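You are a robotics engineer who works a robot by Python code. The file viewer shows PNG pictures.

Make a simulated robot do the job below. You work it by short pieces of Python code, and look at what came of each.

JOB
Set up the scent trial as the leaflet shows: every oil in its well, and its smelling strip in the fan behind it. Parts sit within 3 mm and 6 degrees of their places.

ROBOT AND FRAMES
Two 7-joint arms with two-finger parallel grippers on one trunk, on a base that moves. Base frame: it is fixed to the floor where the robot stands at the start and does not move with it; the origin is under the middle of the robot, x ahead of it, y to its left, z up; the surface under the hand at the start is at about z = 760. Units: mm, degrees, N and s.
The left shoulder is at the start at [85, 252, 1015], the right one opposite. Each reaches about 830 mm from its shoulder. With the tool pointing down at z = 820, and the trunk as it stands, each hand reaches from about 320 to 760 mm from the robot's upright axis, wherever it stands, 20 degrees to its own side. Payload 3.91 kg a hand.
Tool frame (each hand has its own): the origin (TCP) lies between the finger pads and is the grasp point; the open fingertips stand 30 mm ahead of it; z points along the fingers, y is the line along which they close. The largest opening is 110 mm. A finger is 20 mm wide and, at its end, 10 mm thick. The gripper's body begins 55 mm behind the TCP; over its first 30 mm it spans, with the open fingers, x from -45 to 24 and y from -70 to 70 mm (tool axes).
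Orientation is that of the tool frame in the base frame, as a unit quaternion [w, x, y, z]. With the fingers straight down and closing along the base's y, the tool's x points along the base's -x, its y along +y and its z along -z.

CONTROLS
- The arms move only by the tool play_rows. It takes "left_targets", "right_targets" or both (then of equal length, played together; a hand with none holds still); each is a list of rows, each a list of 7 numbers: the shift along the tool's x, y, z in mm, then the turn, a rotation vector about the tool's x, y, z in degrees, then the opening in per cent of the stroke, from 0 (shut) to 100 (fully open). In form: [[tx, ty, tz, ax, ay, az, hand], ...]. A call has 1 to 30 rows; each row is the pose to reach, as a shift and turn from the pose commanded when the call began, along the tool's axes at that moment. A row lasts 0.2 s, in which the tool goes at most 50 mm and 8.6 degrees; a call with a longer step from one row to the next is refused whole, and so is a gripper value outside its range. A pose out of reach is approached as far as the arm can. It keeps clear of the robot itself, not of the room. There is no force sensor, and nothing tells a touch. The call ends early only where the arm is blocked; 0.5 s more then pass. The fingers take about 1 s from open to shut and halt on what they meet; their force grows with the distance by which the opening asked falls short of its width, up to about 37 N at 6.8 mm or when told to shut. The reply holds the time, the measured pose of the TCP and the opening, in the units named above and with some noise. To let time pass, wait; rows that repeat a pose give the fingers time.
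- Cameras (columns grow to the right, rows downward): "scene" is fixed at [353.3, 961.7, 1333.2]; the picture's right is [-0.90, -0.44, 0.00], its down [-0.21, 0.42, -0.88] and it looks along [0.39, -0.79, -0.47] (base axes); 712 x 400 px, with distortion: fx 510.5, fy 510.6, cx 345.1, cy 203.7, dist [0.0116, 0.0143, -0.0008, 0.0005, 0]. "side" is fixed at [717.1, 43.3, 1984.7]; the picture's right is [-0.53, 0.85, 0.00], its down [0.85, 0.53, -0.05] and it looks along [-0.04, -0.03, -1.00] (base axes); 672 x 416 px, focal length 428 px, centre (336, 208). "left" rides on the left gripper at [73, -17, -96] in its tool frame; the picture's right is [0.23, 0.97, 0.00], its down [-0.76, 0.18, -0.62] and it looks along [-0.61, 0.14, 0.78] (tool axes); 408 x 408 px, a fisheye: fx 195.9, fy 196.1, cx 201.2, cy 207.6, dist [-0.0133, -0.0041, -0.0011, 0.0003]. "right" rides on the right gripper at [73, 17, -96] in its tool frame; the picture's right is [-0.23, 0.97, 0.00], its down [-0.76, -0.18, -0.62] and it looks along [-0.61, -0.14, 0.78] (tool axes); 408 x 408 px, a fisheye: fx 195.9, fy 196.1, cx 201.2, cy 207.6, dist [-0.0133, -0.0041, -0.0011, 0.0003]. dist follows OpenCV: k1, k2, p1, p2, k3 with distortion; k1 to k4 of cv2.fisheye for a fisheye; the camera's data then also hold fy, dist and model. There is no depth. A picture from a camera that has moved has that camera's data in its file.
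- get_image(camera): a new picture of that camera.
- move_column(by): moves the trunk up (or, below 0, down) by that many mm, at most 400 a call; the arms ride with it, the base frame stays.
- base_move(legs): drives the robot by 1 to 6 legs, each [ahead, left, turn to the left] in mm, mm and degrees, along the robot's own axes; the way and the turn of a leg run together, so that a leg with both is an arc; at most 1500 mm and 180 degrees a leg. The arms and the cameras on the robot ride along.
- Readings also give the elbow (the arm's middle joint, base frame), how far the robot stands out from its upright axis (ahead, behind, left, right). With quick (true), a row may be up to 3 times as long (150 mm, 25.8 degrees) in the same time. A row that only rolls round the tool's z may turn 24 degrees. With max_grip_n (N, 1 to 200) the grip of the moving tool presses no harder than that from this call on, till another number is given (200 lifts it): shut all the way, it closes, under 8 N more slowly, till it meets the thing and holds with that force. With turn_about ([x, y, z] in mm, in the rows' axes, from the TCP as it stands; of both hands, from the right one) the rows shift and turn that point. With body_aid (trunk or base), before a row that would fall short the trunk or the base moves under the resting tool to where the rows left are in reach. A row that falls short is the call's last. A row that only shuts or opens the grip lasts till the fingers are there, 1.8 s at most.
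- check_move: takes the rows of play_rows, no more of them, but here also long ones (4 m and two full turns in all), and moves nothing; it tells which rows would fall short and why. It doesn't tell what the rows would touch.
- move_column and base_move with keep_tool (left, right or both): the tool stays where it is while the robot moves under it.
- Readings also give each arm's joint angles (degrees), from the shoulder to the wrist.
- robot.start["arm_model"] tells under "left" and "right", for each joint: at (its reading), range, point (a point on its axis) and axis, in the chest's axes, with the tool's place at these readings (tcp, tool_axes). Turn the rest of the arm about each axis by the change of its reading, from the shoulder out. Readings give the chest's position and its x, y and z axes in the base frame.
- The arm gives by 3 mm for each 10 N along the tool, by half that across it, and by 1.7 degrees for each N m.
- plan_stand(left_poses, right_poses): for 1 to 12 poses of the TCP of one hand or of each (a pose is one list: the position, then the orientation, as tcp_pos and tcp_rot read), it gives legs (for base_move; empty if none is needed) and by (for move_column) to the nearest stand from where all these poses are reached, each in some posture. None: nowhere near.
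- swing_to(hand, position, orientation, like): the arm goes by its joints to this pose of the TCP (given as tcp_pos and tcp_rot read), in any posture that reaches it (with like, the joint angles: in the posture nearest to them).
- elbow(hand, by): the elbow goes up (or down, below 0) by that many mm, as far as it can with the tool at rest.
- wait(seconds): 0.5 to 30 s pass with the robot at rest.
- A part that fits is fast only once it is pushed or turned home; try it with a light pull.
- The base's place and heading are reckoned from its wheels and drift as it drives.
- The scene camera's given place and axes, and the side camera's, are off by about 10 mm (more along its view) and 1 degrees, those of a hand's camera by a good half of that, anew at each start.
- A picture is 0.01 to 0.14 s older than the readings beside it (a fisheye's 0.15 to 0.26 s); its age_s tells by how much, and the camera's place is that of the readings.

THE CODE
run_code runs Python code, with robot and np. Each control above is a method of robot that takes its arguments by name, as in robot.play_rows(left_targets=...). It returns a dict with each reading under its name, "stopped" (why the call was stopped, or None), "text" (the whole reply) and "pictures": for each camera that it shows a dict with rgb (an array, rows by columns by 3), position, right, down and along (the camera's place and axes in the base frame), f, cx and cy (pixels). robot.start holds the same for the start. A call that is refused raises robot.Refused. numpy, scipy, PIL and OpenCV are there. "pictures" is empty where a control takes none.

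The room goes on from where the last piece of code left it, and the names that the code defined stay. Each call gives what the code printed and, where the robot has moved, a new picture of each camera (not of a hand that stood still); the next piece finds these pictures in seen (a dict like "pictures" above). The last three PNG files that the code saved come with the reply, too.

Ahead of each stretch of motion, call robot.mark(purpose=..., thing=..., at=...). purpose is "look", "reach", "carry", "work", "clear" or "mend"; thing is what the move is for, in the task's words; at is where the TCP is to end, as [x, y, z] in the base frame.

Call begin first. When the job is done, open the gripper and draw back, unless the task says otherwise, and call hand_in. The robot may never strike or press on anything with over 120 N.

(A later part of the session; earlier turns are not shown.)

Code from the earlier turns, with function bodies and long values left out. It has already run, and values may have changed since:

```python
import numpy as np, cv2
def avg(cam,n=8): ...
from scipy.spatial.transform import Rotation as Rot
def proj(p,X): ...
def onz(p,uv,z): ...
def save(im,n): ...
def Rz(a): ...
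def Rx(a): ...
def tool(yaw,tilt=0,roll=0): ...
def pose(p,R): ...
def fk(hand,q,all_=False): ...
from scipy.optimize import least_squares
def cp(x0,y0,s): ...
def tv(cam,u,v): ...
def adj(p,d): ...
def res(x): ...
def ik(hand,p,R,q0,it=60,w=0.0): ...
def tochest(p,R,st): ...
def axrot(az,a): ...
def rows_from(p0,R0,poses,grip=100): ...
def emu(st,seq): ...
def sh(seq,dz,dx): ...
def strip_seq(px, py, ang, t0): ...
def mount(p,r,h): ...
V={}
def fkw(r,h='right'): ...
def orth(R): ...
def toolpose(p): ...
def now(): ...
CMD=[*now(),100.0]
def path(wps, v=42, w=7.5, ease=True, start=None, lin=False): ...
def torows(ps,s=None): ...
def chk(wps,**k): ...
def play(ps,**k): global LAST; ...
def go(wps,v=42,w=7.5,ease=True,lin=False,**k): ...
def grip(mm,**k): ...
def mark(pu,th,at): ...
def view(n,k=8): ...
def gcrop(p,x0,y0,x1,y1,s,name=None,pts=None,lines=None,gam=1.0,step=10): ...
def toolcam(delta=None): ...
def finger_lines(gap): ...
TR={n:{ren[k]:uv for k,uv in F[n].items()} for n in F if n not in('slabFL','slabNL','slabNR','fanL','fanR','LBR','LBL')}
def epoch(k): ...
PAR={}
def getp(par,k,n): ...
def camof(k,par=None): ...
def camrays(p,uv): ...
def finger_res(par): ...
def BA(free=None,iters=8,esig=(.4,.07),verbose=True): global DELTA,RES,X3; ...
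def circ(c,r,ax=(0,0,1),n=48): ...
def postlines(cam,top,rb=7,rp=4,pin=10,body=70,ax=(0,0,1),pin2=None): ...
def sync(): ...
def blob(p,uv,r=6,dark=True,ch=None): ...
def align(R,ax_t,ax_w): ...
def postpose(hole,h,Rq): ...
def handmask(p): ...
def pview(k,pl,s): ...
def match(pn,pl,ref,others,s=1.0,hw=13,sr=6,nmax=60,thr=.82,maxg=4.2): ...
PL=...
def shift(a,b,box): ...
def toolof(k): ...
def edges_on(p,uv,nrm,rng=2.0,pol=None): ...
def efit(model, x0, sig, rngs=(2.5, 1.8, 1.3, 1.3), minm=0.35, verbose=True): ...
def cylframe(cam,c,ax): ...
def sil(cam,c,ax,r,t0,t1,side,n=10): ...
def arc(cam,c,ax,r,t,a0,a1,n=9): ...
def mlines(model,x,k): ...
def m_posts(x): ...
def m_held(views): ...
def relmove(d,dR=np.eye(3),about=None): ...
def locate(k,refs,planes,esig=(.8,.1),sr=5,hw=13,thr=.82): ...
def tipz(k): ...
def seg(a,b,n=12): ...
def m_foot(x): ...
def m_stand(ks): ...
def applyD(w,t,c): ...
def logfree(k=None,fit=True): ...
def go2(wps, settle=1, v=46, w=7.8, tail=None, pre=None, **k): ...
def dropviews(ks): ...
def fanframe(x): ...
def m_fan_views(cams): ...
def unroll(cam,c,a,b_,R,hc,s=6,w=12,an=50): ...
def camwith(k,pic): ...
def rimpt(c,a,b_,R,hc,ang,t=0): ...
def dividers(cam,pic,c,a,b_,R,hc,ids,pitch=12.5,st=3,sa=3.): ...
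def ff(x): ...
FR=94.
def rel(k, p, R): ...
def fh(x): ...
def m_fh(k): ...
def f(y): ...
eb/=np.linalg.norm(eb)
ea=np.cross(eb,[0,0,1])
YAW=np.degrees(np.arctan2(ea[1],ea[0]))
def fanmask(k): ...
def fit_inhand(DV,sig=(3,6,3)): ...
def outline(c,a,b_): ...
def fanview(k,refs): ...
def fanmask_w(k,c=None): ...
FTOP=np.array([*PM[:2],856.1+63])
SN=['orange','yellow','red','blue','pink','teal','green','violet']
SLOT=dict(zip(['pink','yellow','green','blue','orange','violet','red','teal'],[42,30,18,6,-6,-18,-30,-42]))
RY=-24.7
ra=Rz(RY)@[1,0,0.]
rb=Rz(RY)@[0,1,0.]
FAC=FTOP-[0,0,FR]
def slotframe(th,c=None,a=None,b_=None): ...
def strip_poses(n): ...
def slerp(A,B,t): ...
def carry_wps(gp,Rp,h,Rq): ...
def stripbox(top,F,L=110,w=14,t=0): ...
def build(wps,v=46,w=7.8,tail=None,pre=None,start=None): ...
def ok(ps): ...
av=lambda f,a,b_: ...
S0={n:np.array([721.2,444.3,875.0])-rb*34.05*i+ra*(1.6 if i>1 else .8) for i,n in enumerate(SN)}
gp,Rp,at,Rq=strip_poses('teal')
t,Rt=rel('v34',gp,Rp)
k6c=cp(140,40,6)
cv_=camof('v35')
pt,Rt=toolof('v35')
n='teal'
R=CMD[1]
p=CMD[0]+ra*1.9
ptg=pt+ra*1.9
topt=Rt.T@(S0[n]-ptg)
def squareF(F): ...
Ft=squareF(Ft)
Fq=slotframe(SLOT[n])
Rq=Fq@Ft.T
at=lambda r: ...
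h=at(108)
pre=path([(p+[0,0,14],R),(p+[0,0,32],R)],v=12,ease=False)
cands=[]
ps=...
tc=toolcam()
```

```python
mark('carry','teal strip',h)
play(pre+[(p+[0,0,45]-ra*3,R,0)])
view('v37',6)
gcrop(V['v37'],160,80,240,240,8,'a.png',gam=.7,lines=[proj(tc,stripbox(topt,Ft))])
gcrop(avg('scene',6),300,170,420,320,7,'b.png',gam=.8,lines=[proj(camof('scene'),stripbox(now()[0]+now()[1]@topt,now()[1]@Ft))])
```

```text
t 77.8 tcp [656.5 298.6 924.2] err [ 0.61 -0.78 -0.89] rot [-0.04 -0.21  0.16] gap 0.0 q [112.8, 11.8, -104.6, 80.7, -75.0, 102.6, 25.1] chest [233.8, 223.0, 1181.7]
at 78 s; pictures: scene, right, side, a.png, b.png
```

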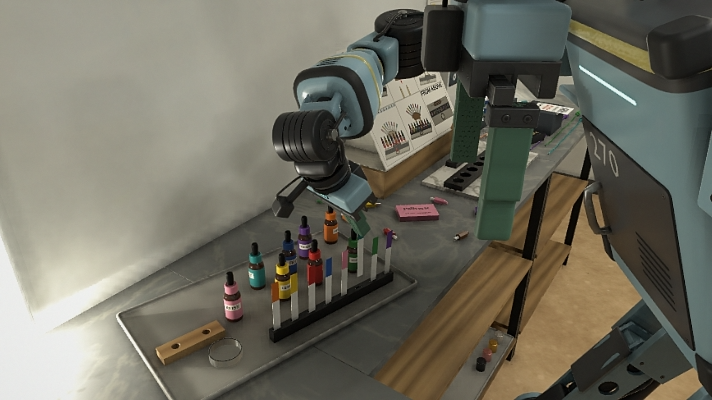

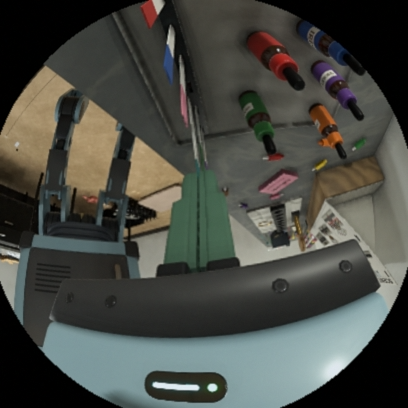

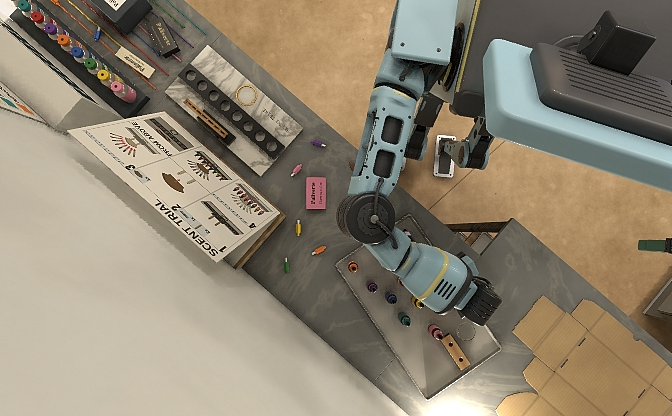

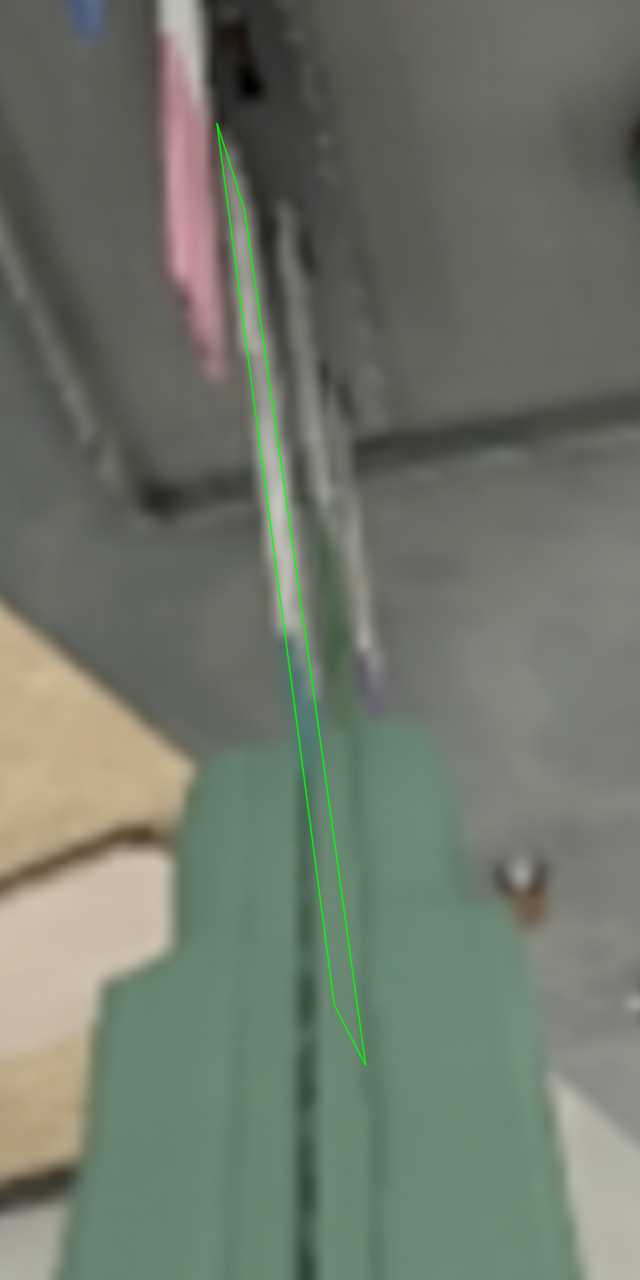

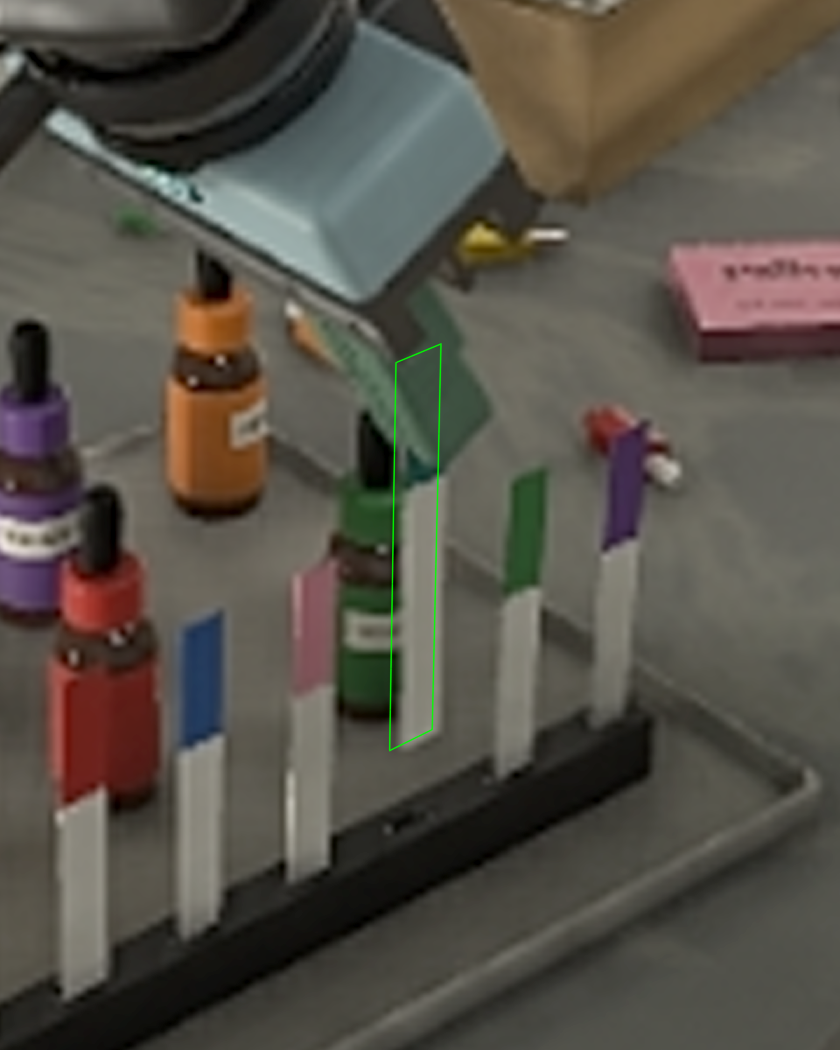

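```python
mark('carry','teal strip',h)
w=[(p+[0,0,90]-ra*22,R),([680,160,995],slerp(R,Rq,.25)),([705,-70,1005],slerp(R,Rq,.6)),([660,-290,1040],slerp(R,Rq,.85)),([632,-450,1045],Rq),(at(126),Rq)]
go2(w,tail=(h,Rq,None,9),settle=2)
view('v38'); logfree(); fanmask_w('v38')
locate('v38',['v32','v33','v28','v5','v24'],['slab','leaf','tabR'])
cv_=camof('v38')
gcrop(V['v38'],160,20,240,180,8,'a.png',gam=.7,lines=[proj(tc,stripbox(topt,Ft))],pts=[proj(cv_,rimpt(FTOP,ea,eb,FR,-FR,(4-i)*12.)) for i in range(9)])
```

```text
t 83.3 tcp [ 622.  -528.9  995.9] err [ 0.49 -0.23 -0.29] rot [0.13 0.04 0.08] gap 0.0 q [107.7, 105.4, -86.2, 38.2, -77.8, 97.3, -124.2] chest [235.0, 222.5, 1180.0]
chain fix [0.01 0.   0.01] [ 0.1 -0.  -0.1] left [ 0.4 -0.2 -0.2]
slab {'v32': 14, 'v33': 7, 'v28': 9, 'v5': 1, 'v24': 3} leaf {'v32': 7, 'v33': 9, 'v28': 6, 'v24': 1} tabR {'v5': 2, 'v24': 1} 
v38 [ 0.33 -0.29  0.33  0.16 -0.06 -0.03]
at 83 s; pictures: scene, right, side, a.png
```

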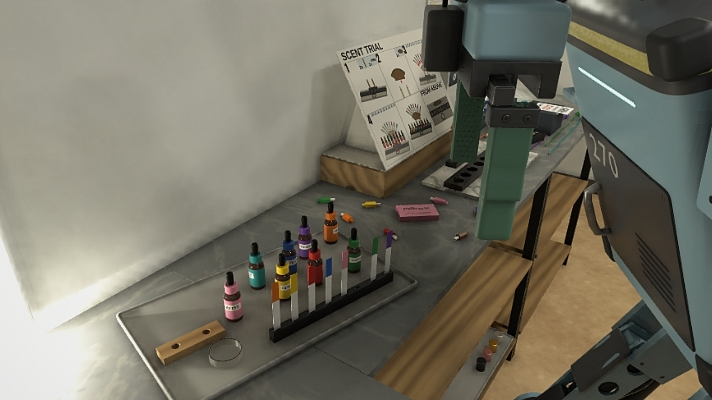

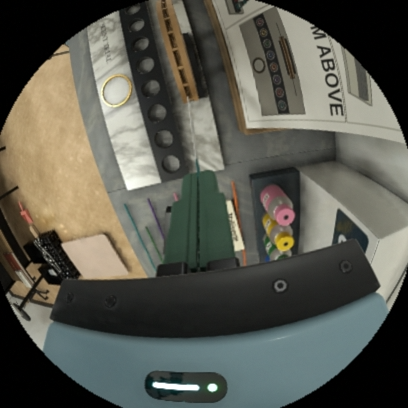

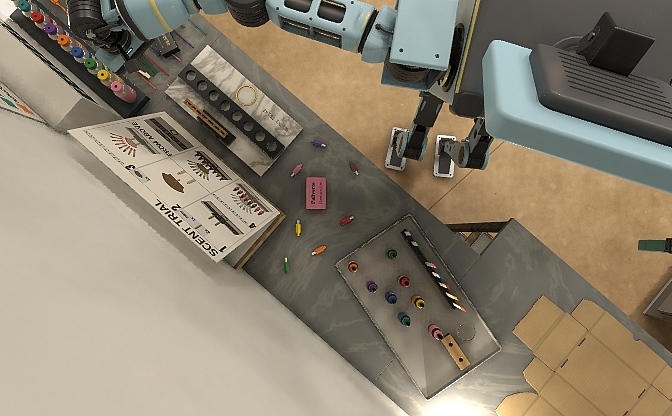

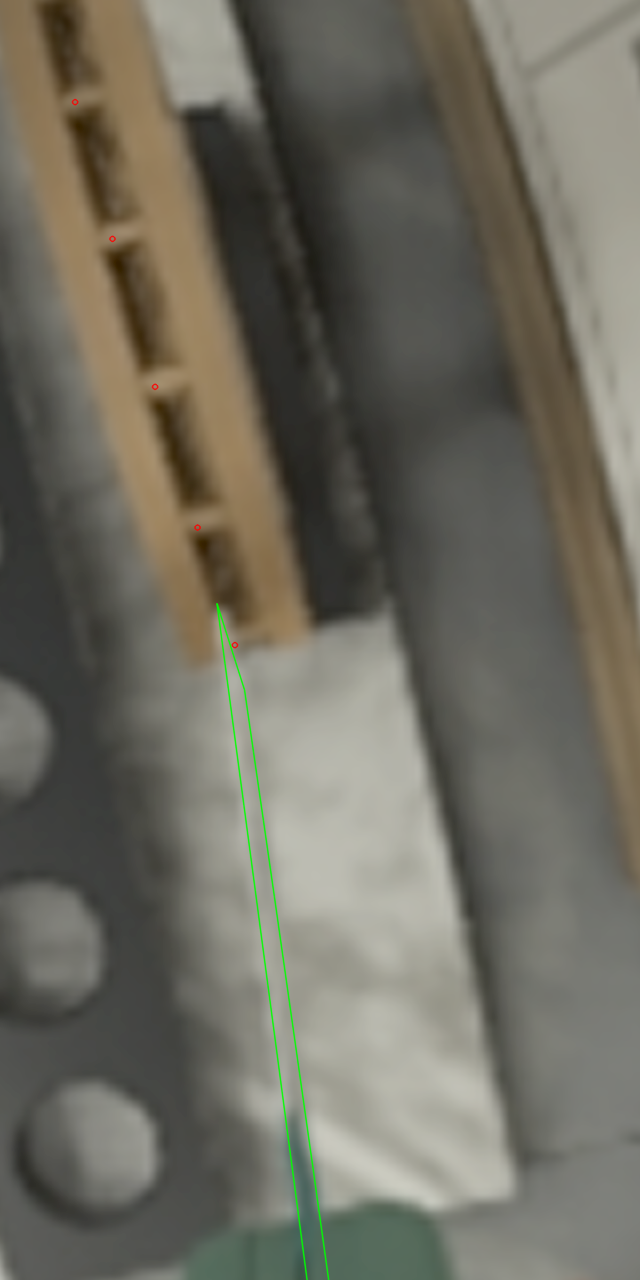

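```python
def fanpose(x):
    R=Rz(YAW)@Rot.from_rotvec(np.radians(x[3:6])).as_matrix(); return np.array(x[:3]),R[:,0],R[:,1]
def fan_obs(k,x,ids=None,occl=None):
    # returns divider points (angle only is used) seen in view k
    cam=camof(k); c,a,b_=fanpose(x); out={}
    m=V[k].get('hm')
    for i in (ids if ids is not None else range(1,8)):
        P=rimpt(c,a,b_,FR,-FR,(4-i)*12.); nrm=(P-(c-np.cross(a,b_)*FR))/FR; v=cam['position']-P; v/=np.linalg.norm(v)
        uv=proj(cam,P)
        if v@nrm<.72 or uv[1]<12 or (uv[1]>165 and V[k]['gap']<20): continue
        out[i]=None
    D=dividers(cam,V[k],c,a,b_,FR,-FR,list(out),pitch=12,st=2.5,sa=2.5)
    return {i:d for i,d in D.items() if d[3]>.5}
def fit_fan(ks,x0,sig=(1,1,1,.3,.3,.3),arcs=None,show=None):
    x=np.array(x0,float); x0=x.copy()
    for it in range(3):
        obs=[]; eds=[]
        for k in ks:
            cam=camof(k); c,a,b_=fanpose(x); D=fan_obs(k,x,None if arcs is None else arcs.get(k))
            for i,d in D.items(): obs.append((cam,(4-i)*12.,d[0],d[2]))
            if not D: continue
            an=np.linspace((4-max(D))*12-8,(4-min(D))*12+6,30); an=an[np.abs(an)<49]
            for t_ in(-8.2,8.2):
                L=np.array([rimpt(c,a,b_,FR,-FR,q,t_) for q in an]); uv=proj(cam,L); tg=np.gradient(uv,axis=0); tg/=np.linalg.norm(tg,axis=1,keepdims=True); nn=np.c_[-tg[:,1],tg[:,0]]
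                d,m=edges_on(V[k],uv,nn,2.0 if it==0 else 1.3); keep=(m>.4)
                if t_<0: eds.append((cam,an[keep],t_,(uv+d[:,None]*nn)[keep],nn[keep],.6))
        def f(y):
            c,a,b_=fanpose(y); r=[]
            for cam,an,uv,t0 in obs:
                P=proj(cam,rimpt(c,a,b_,FR-.3,-FR,an)); tg=proj(cam,rimpt(c,a,b_,FR-.3,-FR,an+1))-P; tg/=np.linalg.norm(tg); e=P-uv
                r+=[e@tg/.4,(e@[-tg[1],tg[0]])/.8]
            for cam,an,t_,q,nn,s in eds:
                if len(an): r+=list(((proj(cam,np.array([rimpt(c,a,b_,FR,-FR,w,t_) for w in an]))-q)*nn).sum(1)/s)
            return np.r_[r,(y-x0)/sig]
        s=least_squares(f,x,loss='soft_l1'); x=s.x
    print('fan',x.round(2),'n',len(obs),'d(a,b,z)',((x[:3]-x0[:3])@Rz(YAW)).round(2),'div res',s.fun[:2*len(obs)].reshape(-1,2).T.round(1).tolist())
    return x
FO=(X3['holeR']+X3['holeL'])/2; print(FO)
XF=fit_fan(['v32','v38'],[FO[0]+.5,FO[1],919.1,0,0,0],arcs={'v32':[1,2,3,4,5,6]})
XF38=fit_fan(['v38'],XF,sig=(.7,.7,.3,.15,.2,.15))
c_,a_,b_=fanpose(XF38)
def fanlines(cam,x):
    c,a,b_=fanpose(x); L=[]
    for t_ in(-8.2,8.2): L.append(proj(cam,np.array([rimpt(c,a,b_,FR,-FR,q,t_) for q in np.linspace(-50,50,40)])))
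    for i in range(9): L.append(proj(cam,np.array([rimpt(c,a,b_,FR,-FR,(4-i)*12.,t_) for t_ in(-2.4,2.4)])))
    return L
a=gcrop(V['v38'],170,60,210,130,14,gam=.8); b2_=gcrop(V['v38'],170,60,210,130,14,gam=.8,lines=fanlines(cv_,XF38)+[(proj(tc,stripbox(topt,Ft)),(255,0,0))])
save(np.hstack([a,b2_]),'a.png')
```

```text
[ 646.18006802 -389.14906277  785.9900326 ]
fan [ 6.4703e+02 -3.8877e+02  9.1909e+02 -3.0000e-02 -1.7000e-01  2.6000e-01] n 9 d(a,b,z) [ 0.28  0.44 -0.01] div res [[0.6, 0.2, -0.2, -0.1, 0.1, 0.1, -0.2, 0.1, -1.1], [0.6, 1.1, 1.3, 1.2, 0.8, 0.6, 0.9, 0.8, 0.5]]
fan [ 6.4717e+02 -3.8867e+02  9.1905e+02 -2.0000e-02 -1.9000e-01  2.5000e-01] n 4 d(a,b,z) [ 0.12  0.12 -0.04] div res [[0.3, 0.0, 0.3, -0.8], [0.7, 1.0, 1.0, 0.6]]
at 83 s; pictures: a.png
```

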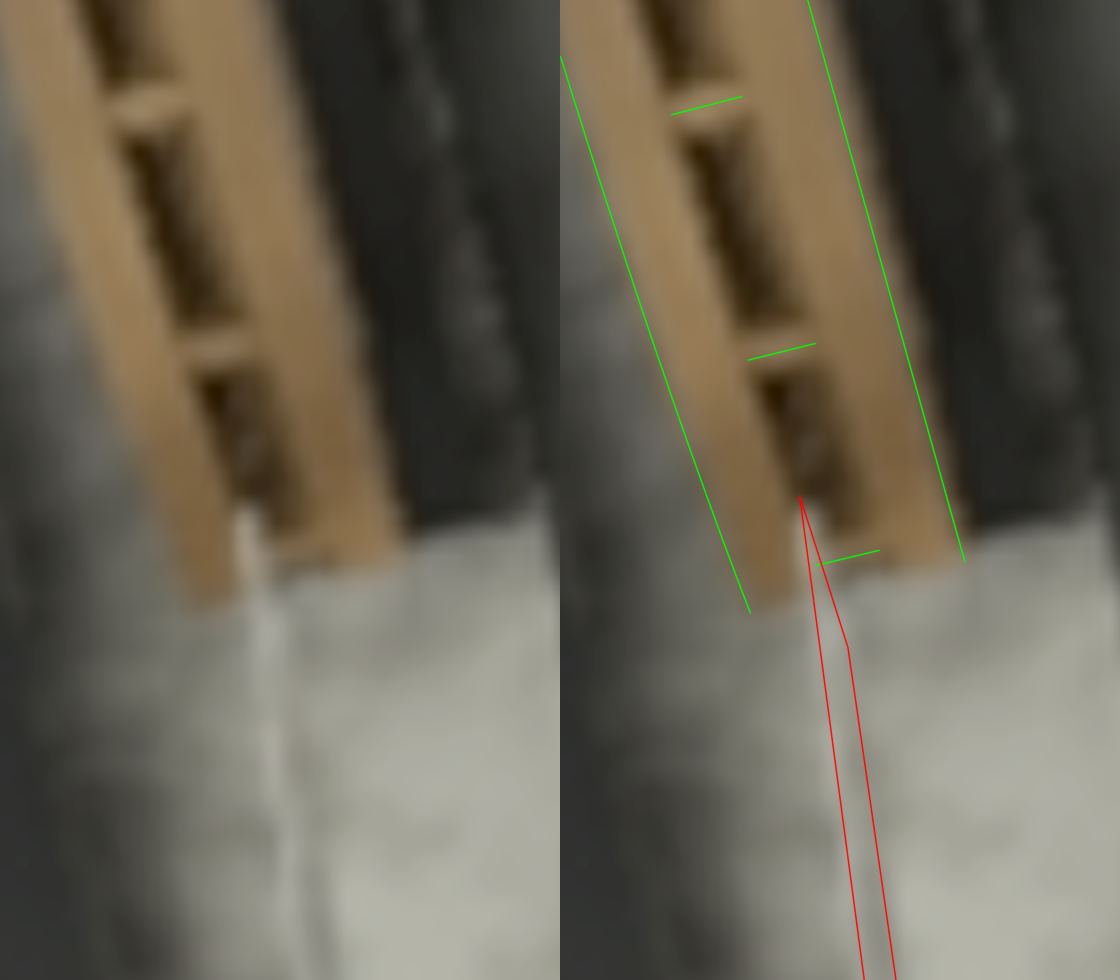

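```python
def strip_vs_slot(k,x,n,topt,Ft):
    c,a,b_=fanpose(x); Fq=slotframe(SLOT[n],a=a,b_=b_); O=c-np.cross(a,b_)*FR
    pt,Rt=toolof(k); Fw=Rt@Ft; bot=pt+Rt@topt-110*Fw[:,2]; e=(bot-O)@Fq; dR=Fq@Fw.T
    print(k,'end (a, across, radius)',e.round(2),'turn',(np.degrees(Rot.from_matrix(dR).as_rotvec())@Fq).round(2))
    return e,Fq,dR,CMD[0]+bot-pt
topt=topt-Ft[:,1]*.4+Ft[:,2]*.4
e,Fq,dR,bc=strip_vs_slot('v38',XF38,n,topt,Ft)
a=relmove(Fq@(np.array([0,0,96.])-e),dR,about=bc)
mark('carry','teal strip',a[0])
ps=path([(a[0]+Fq[:,2]*5,a[1]),a],v=5,ease=False); play(ps+[ps[-1]]*2)
view('v39'); fanmask_w('v39'); locate('v39',['v38'],['slab','leaf','tabR'])
XF39=fit_fan(['v39'],XF38,sig=(.5,.5,.2,.1,.1,.1)); e,Fq,dR,bc=strip_vs_slot('v39',XF39,n,topt,Ft)
save(np.hstack([gcrop(V['v39'],170,70,210,140,14,gam=.8),gcrop(V['v39'],170,70,210,140,14,gam=.8,lines=fanlines(camof('v39'),XF39)+[(proj(tc,stripbox(topt,Ft)),(255,0,0))])]),'a.png')
```

```text
v38 end (a, across, radius) [ -0.51  -0.35 108.7 ] turn [-0.31 -0.03  0.29]
t 84.4 tcp [ 623.6 -519.3  987.1] err [ 0.01  0.35 -0.2 ] rot [ 0.09 -0.07 -0.1 ] gap 0.0 q [108.5, 107.8, -89.0, 44.3, -76.3, 94.6, -121.0] chest [234.9, 222.5, 1180.0]
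slab {'v38': 33} leaf {'v38': 13} tabR {'v38': 4} 
v39 [ 1.18 -0.05  0.2   0.06 -0.1   0.  ]
fan [ 6.4700e+02 -3.8839e+02  9.1904e+02 -2.0000e-02 -1.9000e-01  2.8000e-01] n 5 d(a,b,z) [-0.22  0.25 -0.01] div res [[0.3, 0.3, -0.1, -0.3, -0.3], [0.4, 0.9, 1.2, 1.1, 1.6]]
v39 end (a, across, radius) [ 1.1   0.1  95.71] turn [0.1  0.23 0.01]
at 84 s; pictures: scene, right, side, a.png
```

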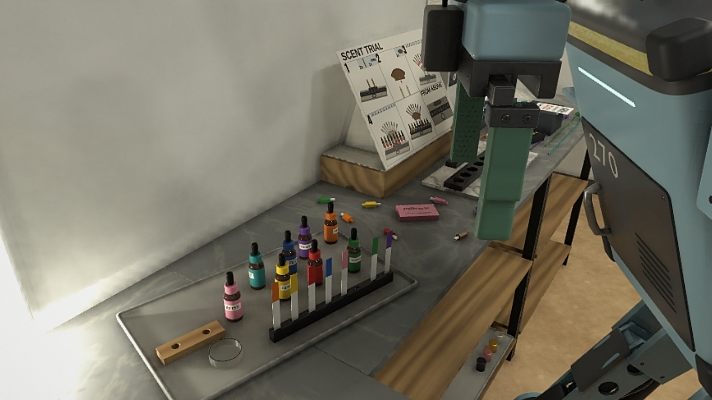

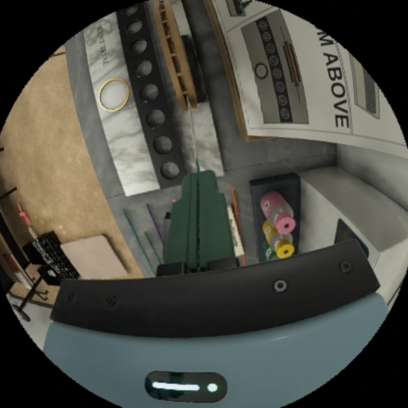

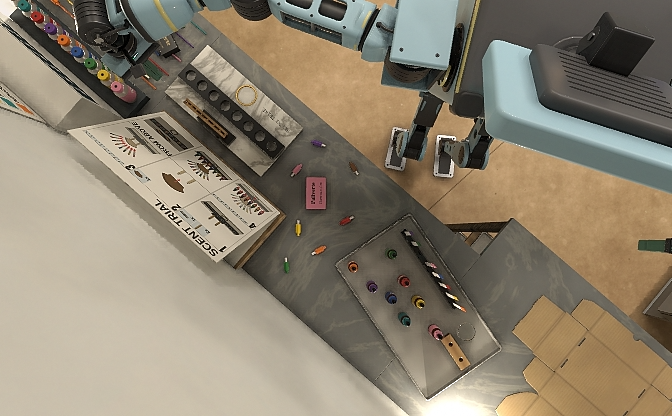

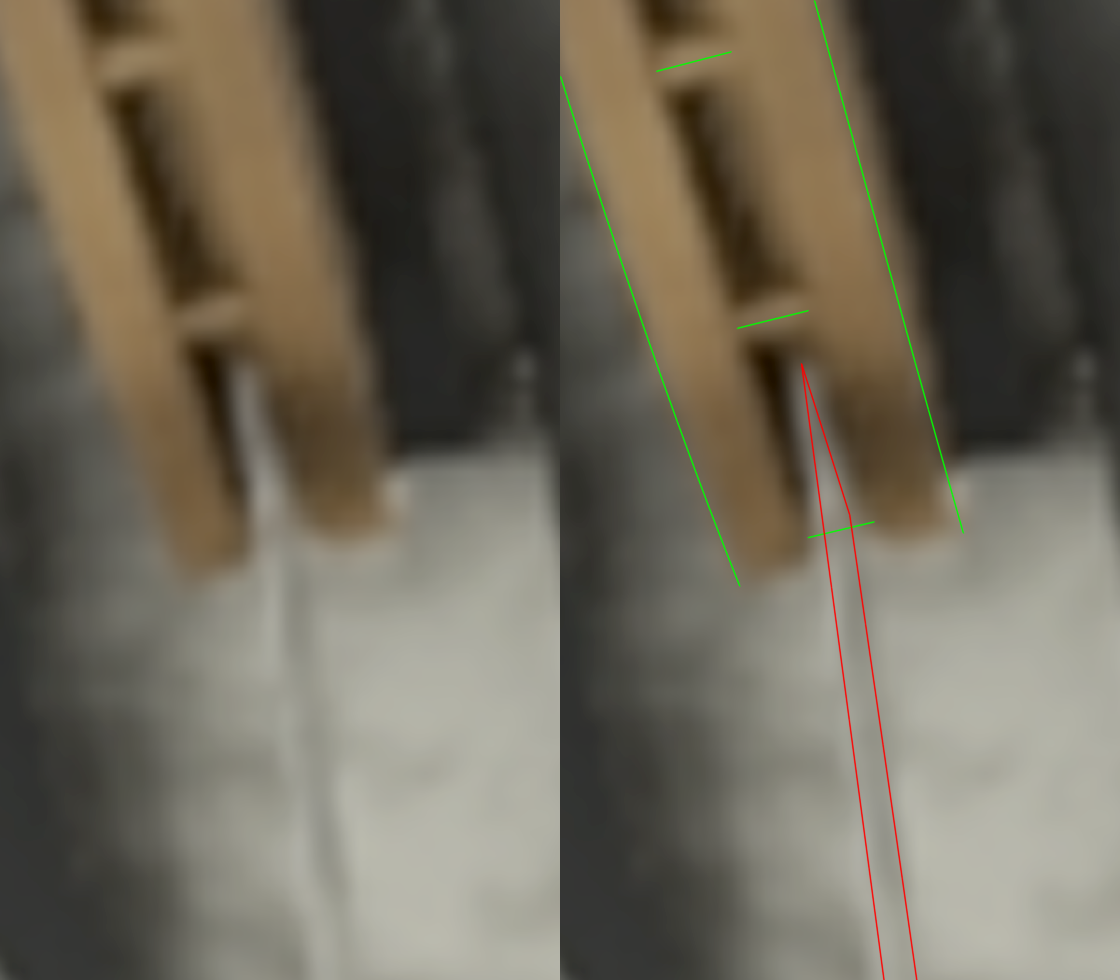

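```python
p=CMD[0]-Fq[:,0]*.85-Fq[:,1]*e[1]; R=CMD[1]; u=Fq[:,2]; r0=e[2]
mark('carry','teal strip',p-u*(r0-77))
play([(p-u*(r0-r),R,0) for r in(94.5,91,87.5,84,81,81,81)])
view('v40'); fanmask_w('v40'); locate('v40',['v38','v39'],['slab','leaf','tabR'])
XF40=fit_fan(['v40'],XF39,sig=(.7,.7,.3,.2,.2,.2),arcs={'v40':[2,3,4,5,6]}); e,Fq,dR,bc=strip_vs_slot('v40',XF40,n,topt,Ft)
print('strip shift',shift(V['v39'],V['v40'],(192,150,202,170)))
save(np.hstack([gcrop(V['v40'],170,80,215,180,12,gam=.8),gcrop(V['v40'],170,80,215,180,12,gam=.8,lines=fanlines(camof('v40'),XF40)+[(proj(tc,stripbox(topt,Ft)),(255,0,0))])]),'a.png')
```

```text
t 86.0 tcp [ 626.5 -510.6  976.5] err [ 2.02 -0.71  0.23] rot [ 0.08 -0.02 -0.16] gap 0.0 q [113.7, 109.1, -93.6, 48.5, -77.9, 93.3, -118.3] chest [233.9, 220.6, 1183.7]
slab {'v38': 34, 'v39': 34} leaf {'v38': 15, 'v39': 15} tabR {'v38': 4, 'v39': 3} 
v40 [ 0.08  0.39  0.3   0.23 -0.13  0.01]
fan [ 6.4783e+02 -3.8897e+02  9.1895e+02 -1.0000e-02 -1.9000e-01  3.7000e-01] n 4 d(a,b,z) [ 0.92 -0.42 -0.09] div res [[0.6, 0.2, -0.1, -0.1], [0.3, 0.8, 1.3, 1.1]]
v40 end (a, across, radius) [ 0.28  0.82 81.15] turn [-0.04  0.31  0.15]
strip shift [0.01 0.65]
at 86 s; pictures: scene, right, side, a.png
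```

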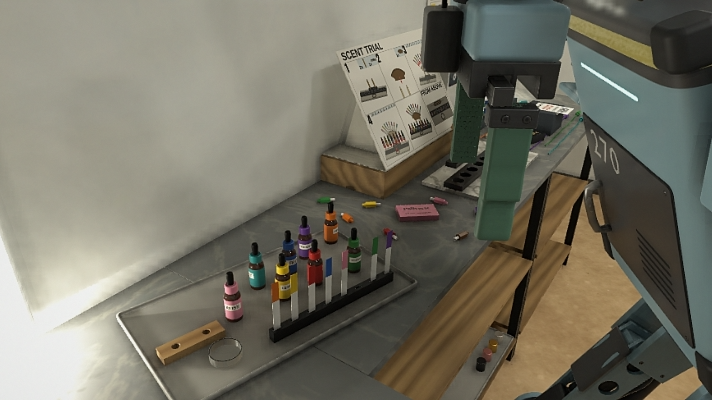

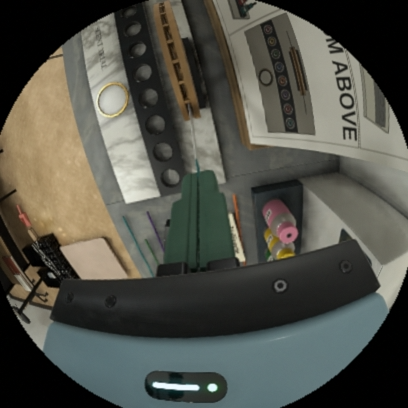

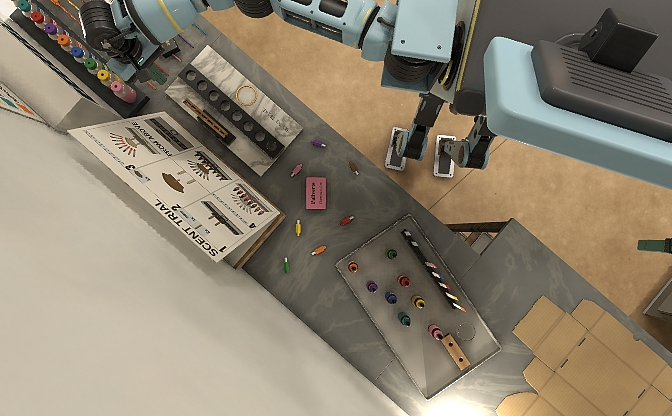

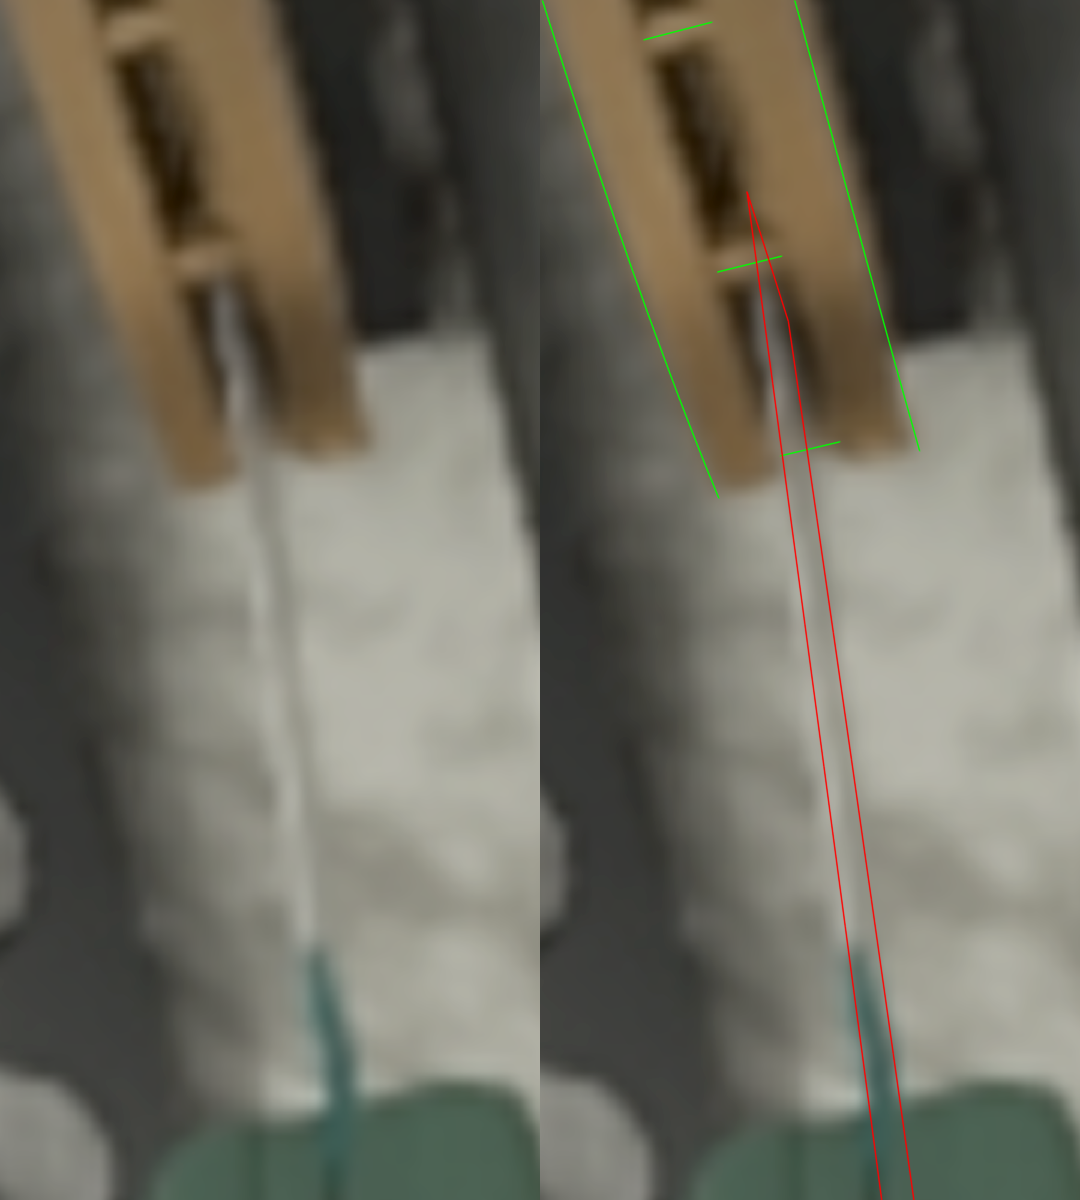

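```python
p=CMD[0]-Fq[:,0]*1.0-Fq[:,1]*.4; R=CMD[1]; u=Fq[:,2]; r0=e[2]
mark('work','teal strip',p-u*(r0-73))
play([(p-u*(r0-r),R,0) for r in(80.5,79,77,75,73,73,73)],max_grip_n=1.5)
view('v41'); fanmask_w('v41'); locate('v41',['v39','v40'],['slab','leaf','tabR'])
XF41=fit_fan(['v41'],XF39,sig=(.7,.7,.3,.2,.2,.2),arcs={'v41':[2,3,4,5,6]}); e,Fq,dR,bc=strip_vs_slot('v41',XF41,n,topt,Ft)
save(np.hstack([gcrop(V[k],170,80,215,180,12,gam=.8,lines=[(proj(tc,seg(topt-Ft[:,2]*36+Ft[:,1]*7-Ft[:,0]*3,topt-Ft[:,2]*36+Ft[:,1]*7+Ft[:,0]*3)),(255,0,0))]) for k in['v39','v40','v41']]),'a.png')
```

```text
t 87.5 tcp [ 623.9 -505.3  970.5] err [-0.46 -0.61  0.57] rot [ 0.28 -0.32 -0.33] gap 0.0 q [113.9, 110.4, -94.8, 51.2, -77.1, 92.1, -117.0] chest [233.8, 220.9, 1183.6]
slab {'v39': 30, 'v40': 27} leaf {'v39': 14, 'v40': 14} tabR {'v39': 3, 'v40': 4} 
v41 [ 0.73  0.67 -0.39  0.03  0.03  0.07]
fan [ 6.4621e+02 -3.8862e+02  9.1898e+02 -5.0000e-02 -1.7000e-01 -1.2000e-01] n 4 d(a,b,z) [-0.74 -0.36 -0.06] div res [[0.5, 0.0, -0.2, -0.1], [0.3, 1.2, 1.6, 1.4]]
v41 end (a, across, radius) [-3.400e-01  3.000e-02  7.312e+01] turn [-0.1   0.16 -0.23]
at 88 s; pictures: scene, right, side, a.png
```

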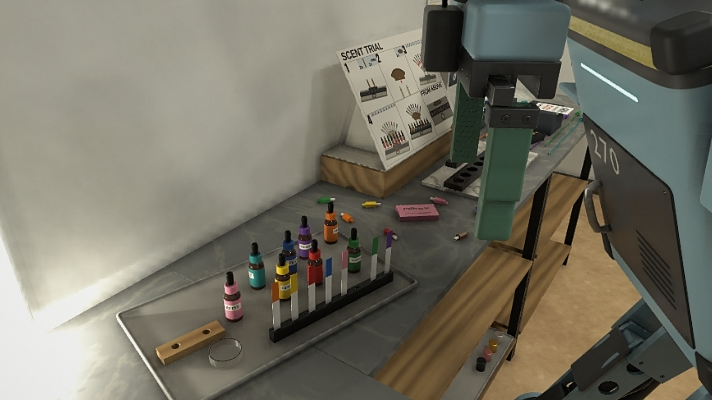

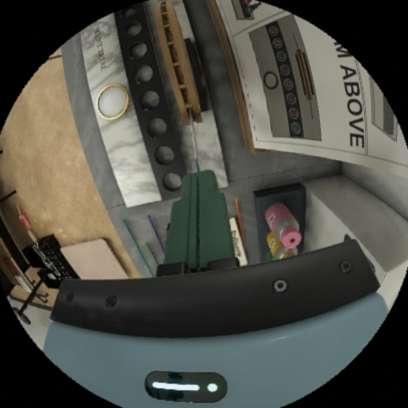

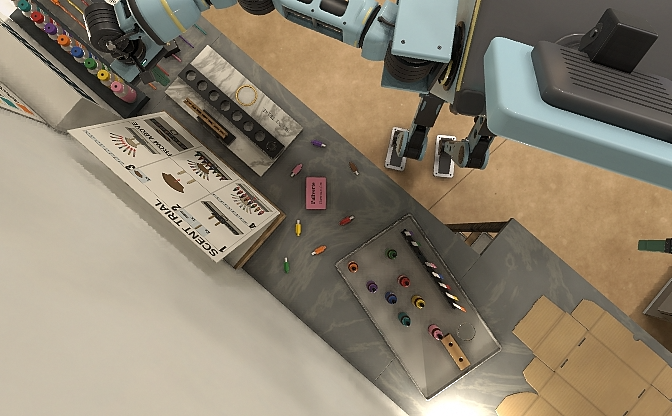

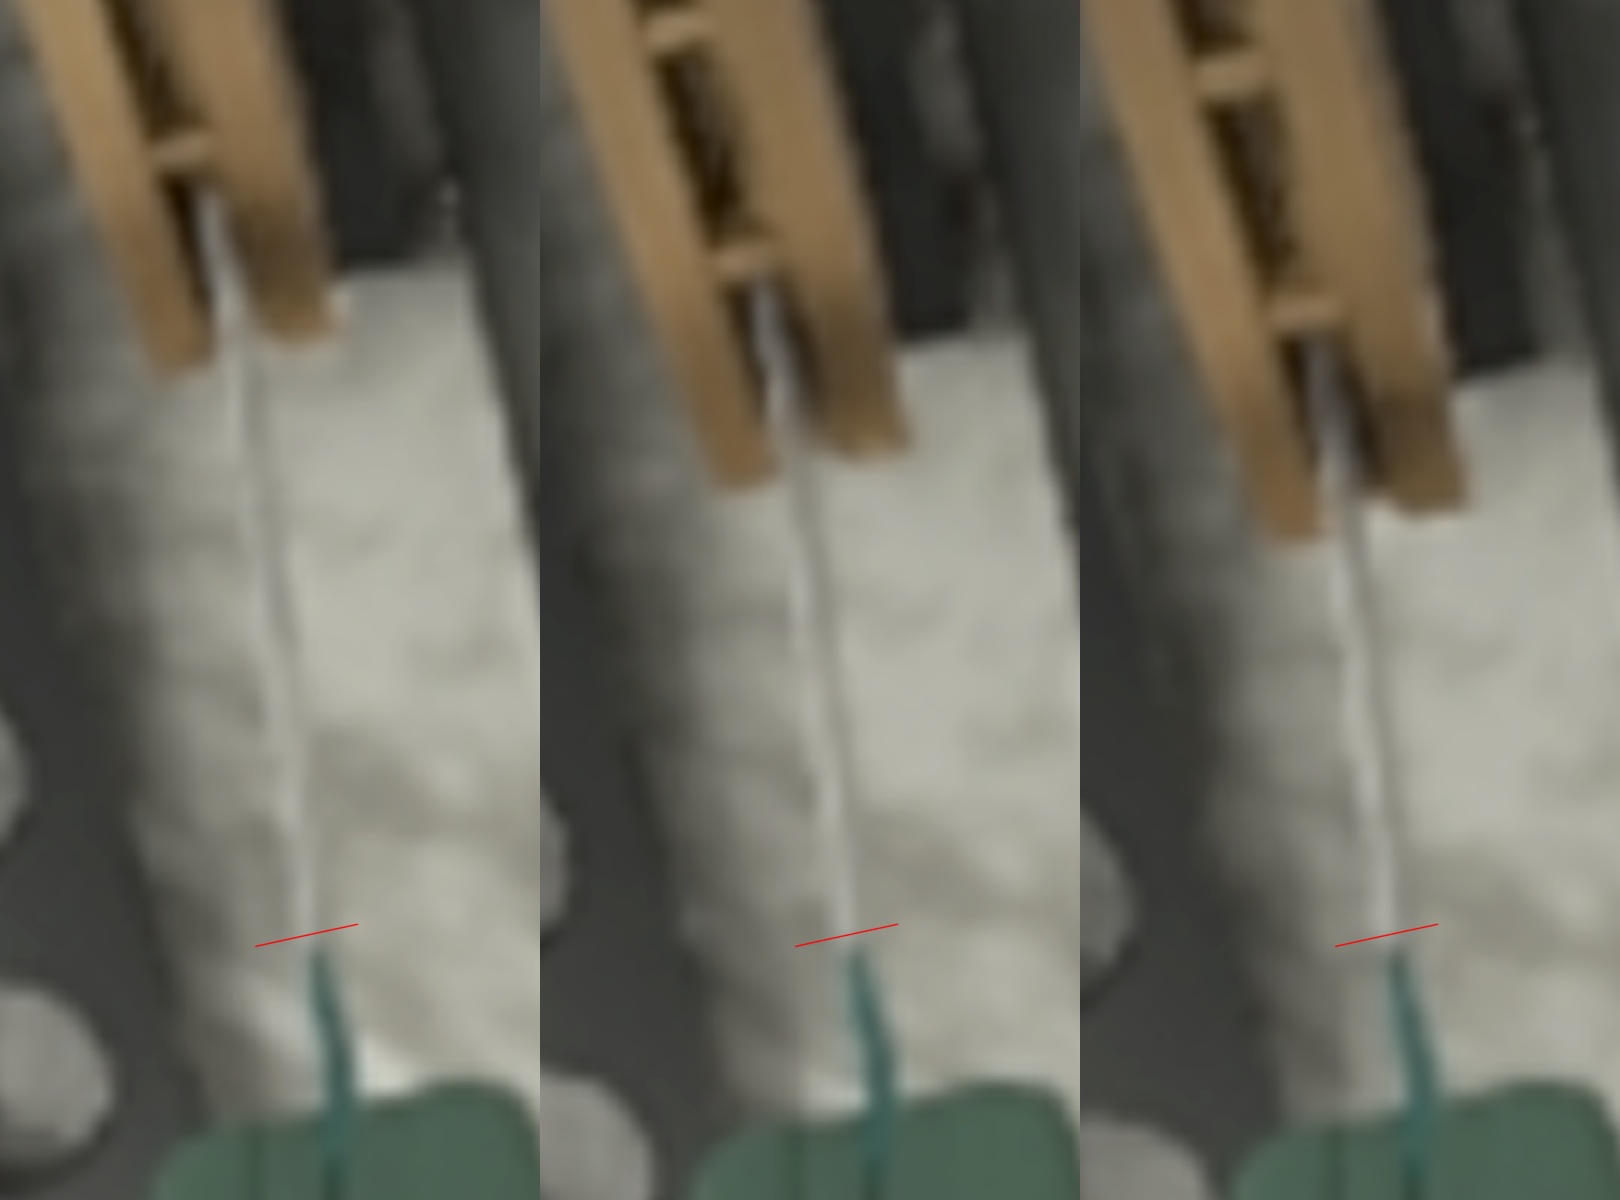

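```python
p=CMD[0]+Fq[:,0]*.6; R=CMD[1]; u=Fq[:,2]; r0=e[2]
mark('work','teal strip',p-u*(r0-69))
play([(p-u*(r0-r),R,0) for r in(71.5,70,69,69,69)])
view('v42'); fanmask_w('v42'); locate('v42',['v40','v41'],['slab','leaf','tabR'])
XF42=fit_fan(['v42'],XF39,sig=(.7,.7,.3,.2,.2,.2),arcs={'v42':[2,3,4,5,6]}); e,Fq,dR,bc=strip_vs_slot('v42',XF42,n,topt,Ft)
save(np.hstack([gcrop(V[k],170,80,215,180,12,gam=.8,lines=[(proj(tc,seg(topt-Ft[:,2]*36+Ft[:,1]*7-Ft[:,0]*3,topt-Ft[:,2]*36+Ft[:,1]*7+Ft[:,0]*3)),(255,0,0))]) for k in['v41','v42']]),'a.png')
```

```text
t 88.6 tcp [ 624.7 -505.6  971. ] err [-0.76 -3.5   4.12] rot [ 0.2  -0.26 -0.46] gap 0.0 q [113.8, 110.3, -94.9, 51.3, -76.9, 91.9, -116.8] chest [232.7, 222.1, 1184.6]
slab {'v40': 32, 'v41': 34} leaf {'v40': 12, 'v41': 12} tabR {'v40': 4, 'v41': 4} 
v42 [-0.11  1.31 -0.92  0.12 -0.1   0.11]
fan [ 6.4679e+02 -3.8821e+02  9.1899e+02 -4.0000e-02 -1.5000e-01  1.2000e-01] n 4 d(a,b,z) [-0.24  0.14 -0.04] div res [[0.4, 0.2, -0.2, -0.5], [-0.1, 1.0, 1.6, 1.6]]
v42 end (a, across, radius) [-0.7   0.   72.97] turn [-0.12  0.43 -0.05]
at 89 s; pictures: scene, side, a.png
```

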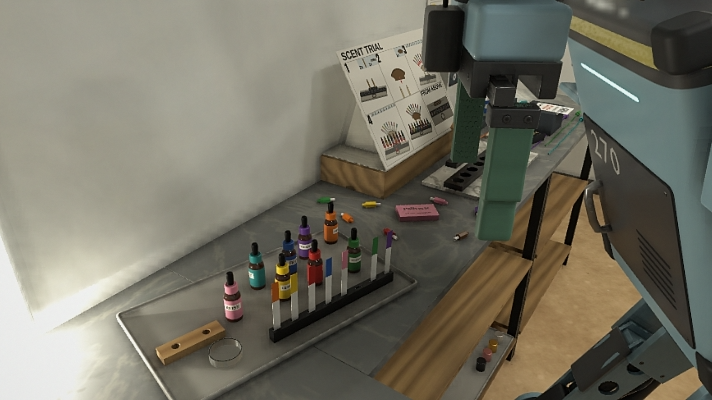

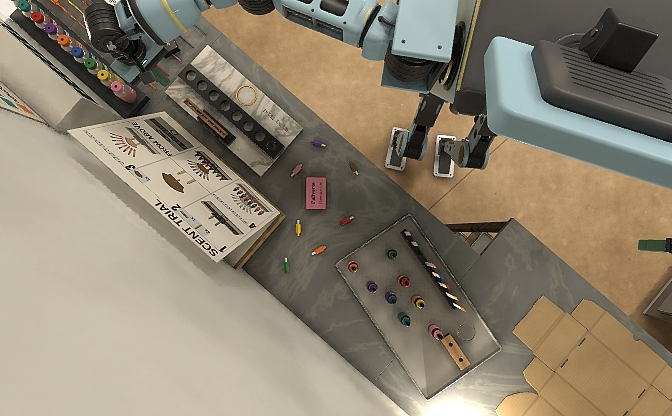

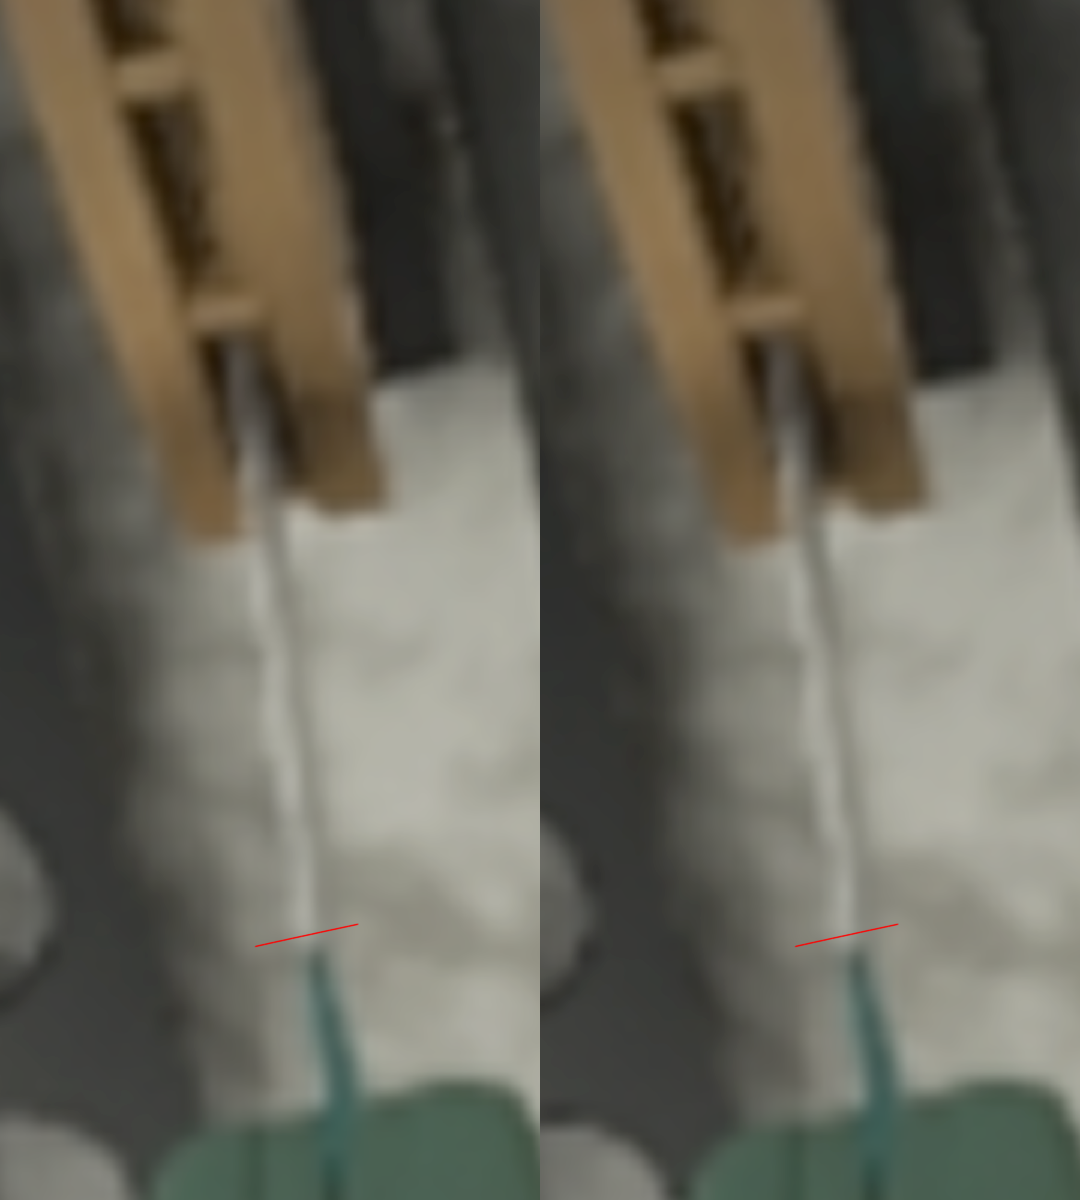

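```python
R=CMD[1]; p=CMD[0]+u*3.3
t=p+u*30+[0,0,25]
mark('clear','teal strip',t)
play([(p,R,0),(p,R,14/1.1),(p+u*3,R,18/1.1)]+path([(t,R,20)],v=22,start=[p+u*3,R,18/1.1]),max_grip_n=200)
view('v43'); fanmask_w('v43'); locate('v43',['v38','v39','v32'],['slab','leaf','tabR']); logfree()
XF43=fit_fan(['v43'],XF39,sig=(.7,.7,.3,.2,.2,.2),arcs={'v43':[2,3,4,5,6]})
def placed(x,n,r=73.):
    c,a,b_=fanpose(x); Fq=slotframe(SLOT[n],a=a,b_=b_); return c-np.cross(a,b_)*FR+Fq[:,2]*(r+110),Fq
cv_=camof('v43'); tp,Fq_=placed(XF43,'teal')
mk=lambda cam,tp,F:[proj(cam,stripbox(tp,F,89)),proj(cam,seg(tp-F[:,2]*36+F[:,1]*7,tp-F[:,2]*36-F[:,1]*7))]
save(np.hstack([gcrop(V['v43'],170,60,220,190,9,gam=.8),gcrop(V['v43'],170,60,220,190,9,gam=.8,lines=mk(cv_,tp,Fq_))]),'a.png')
```

```text
t 90.7 tcp [ 621.3 -522.8 1018.3] err [-0.2   1.2   1.61] rot [0.21 0.13 0.05] gap 20.1 q [107.8, 106.7, -82.0, 41.5, -81.4, 99.7, -122.0] chest [233.0, 221.8, 1184.2]
slab {'v38': 31, 'v39': 29, 'v32': 15} leaf {'v38': 13, 'v39': 14, 'v32': 10} tabR {'v38': 1, 'v39': 1} 
v43 [-0.17 -1.09 -0.88 -0.01 -0.07  0.03]
chain fix [ 0.    0.01 -0.  ] [-0.   0.1  0.1] left [-0.2  1.1  1.5]
fan [ 6.4721e+02 -3.8837e+02  9.1901e+02 -4.0000e-02 -1.7000e-01 -4.2000e-01] n 4 d(a,b,z) [ 0.2   0.06 -0.03] div res [[0.1, 0.3, -0.5, -0.2], [0.6, 0.9, 1.0, 1.0]]
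at 91 s; pictures: scene, right, side, a.png
```

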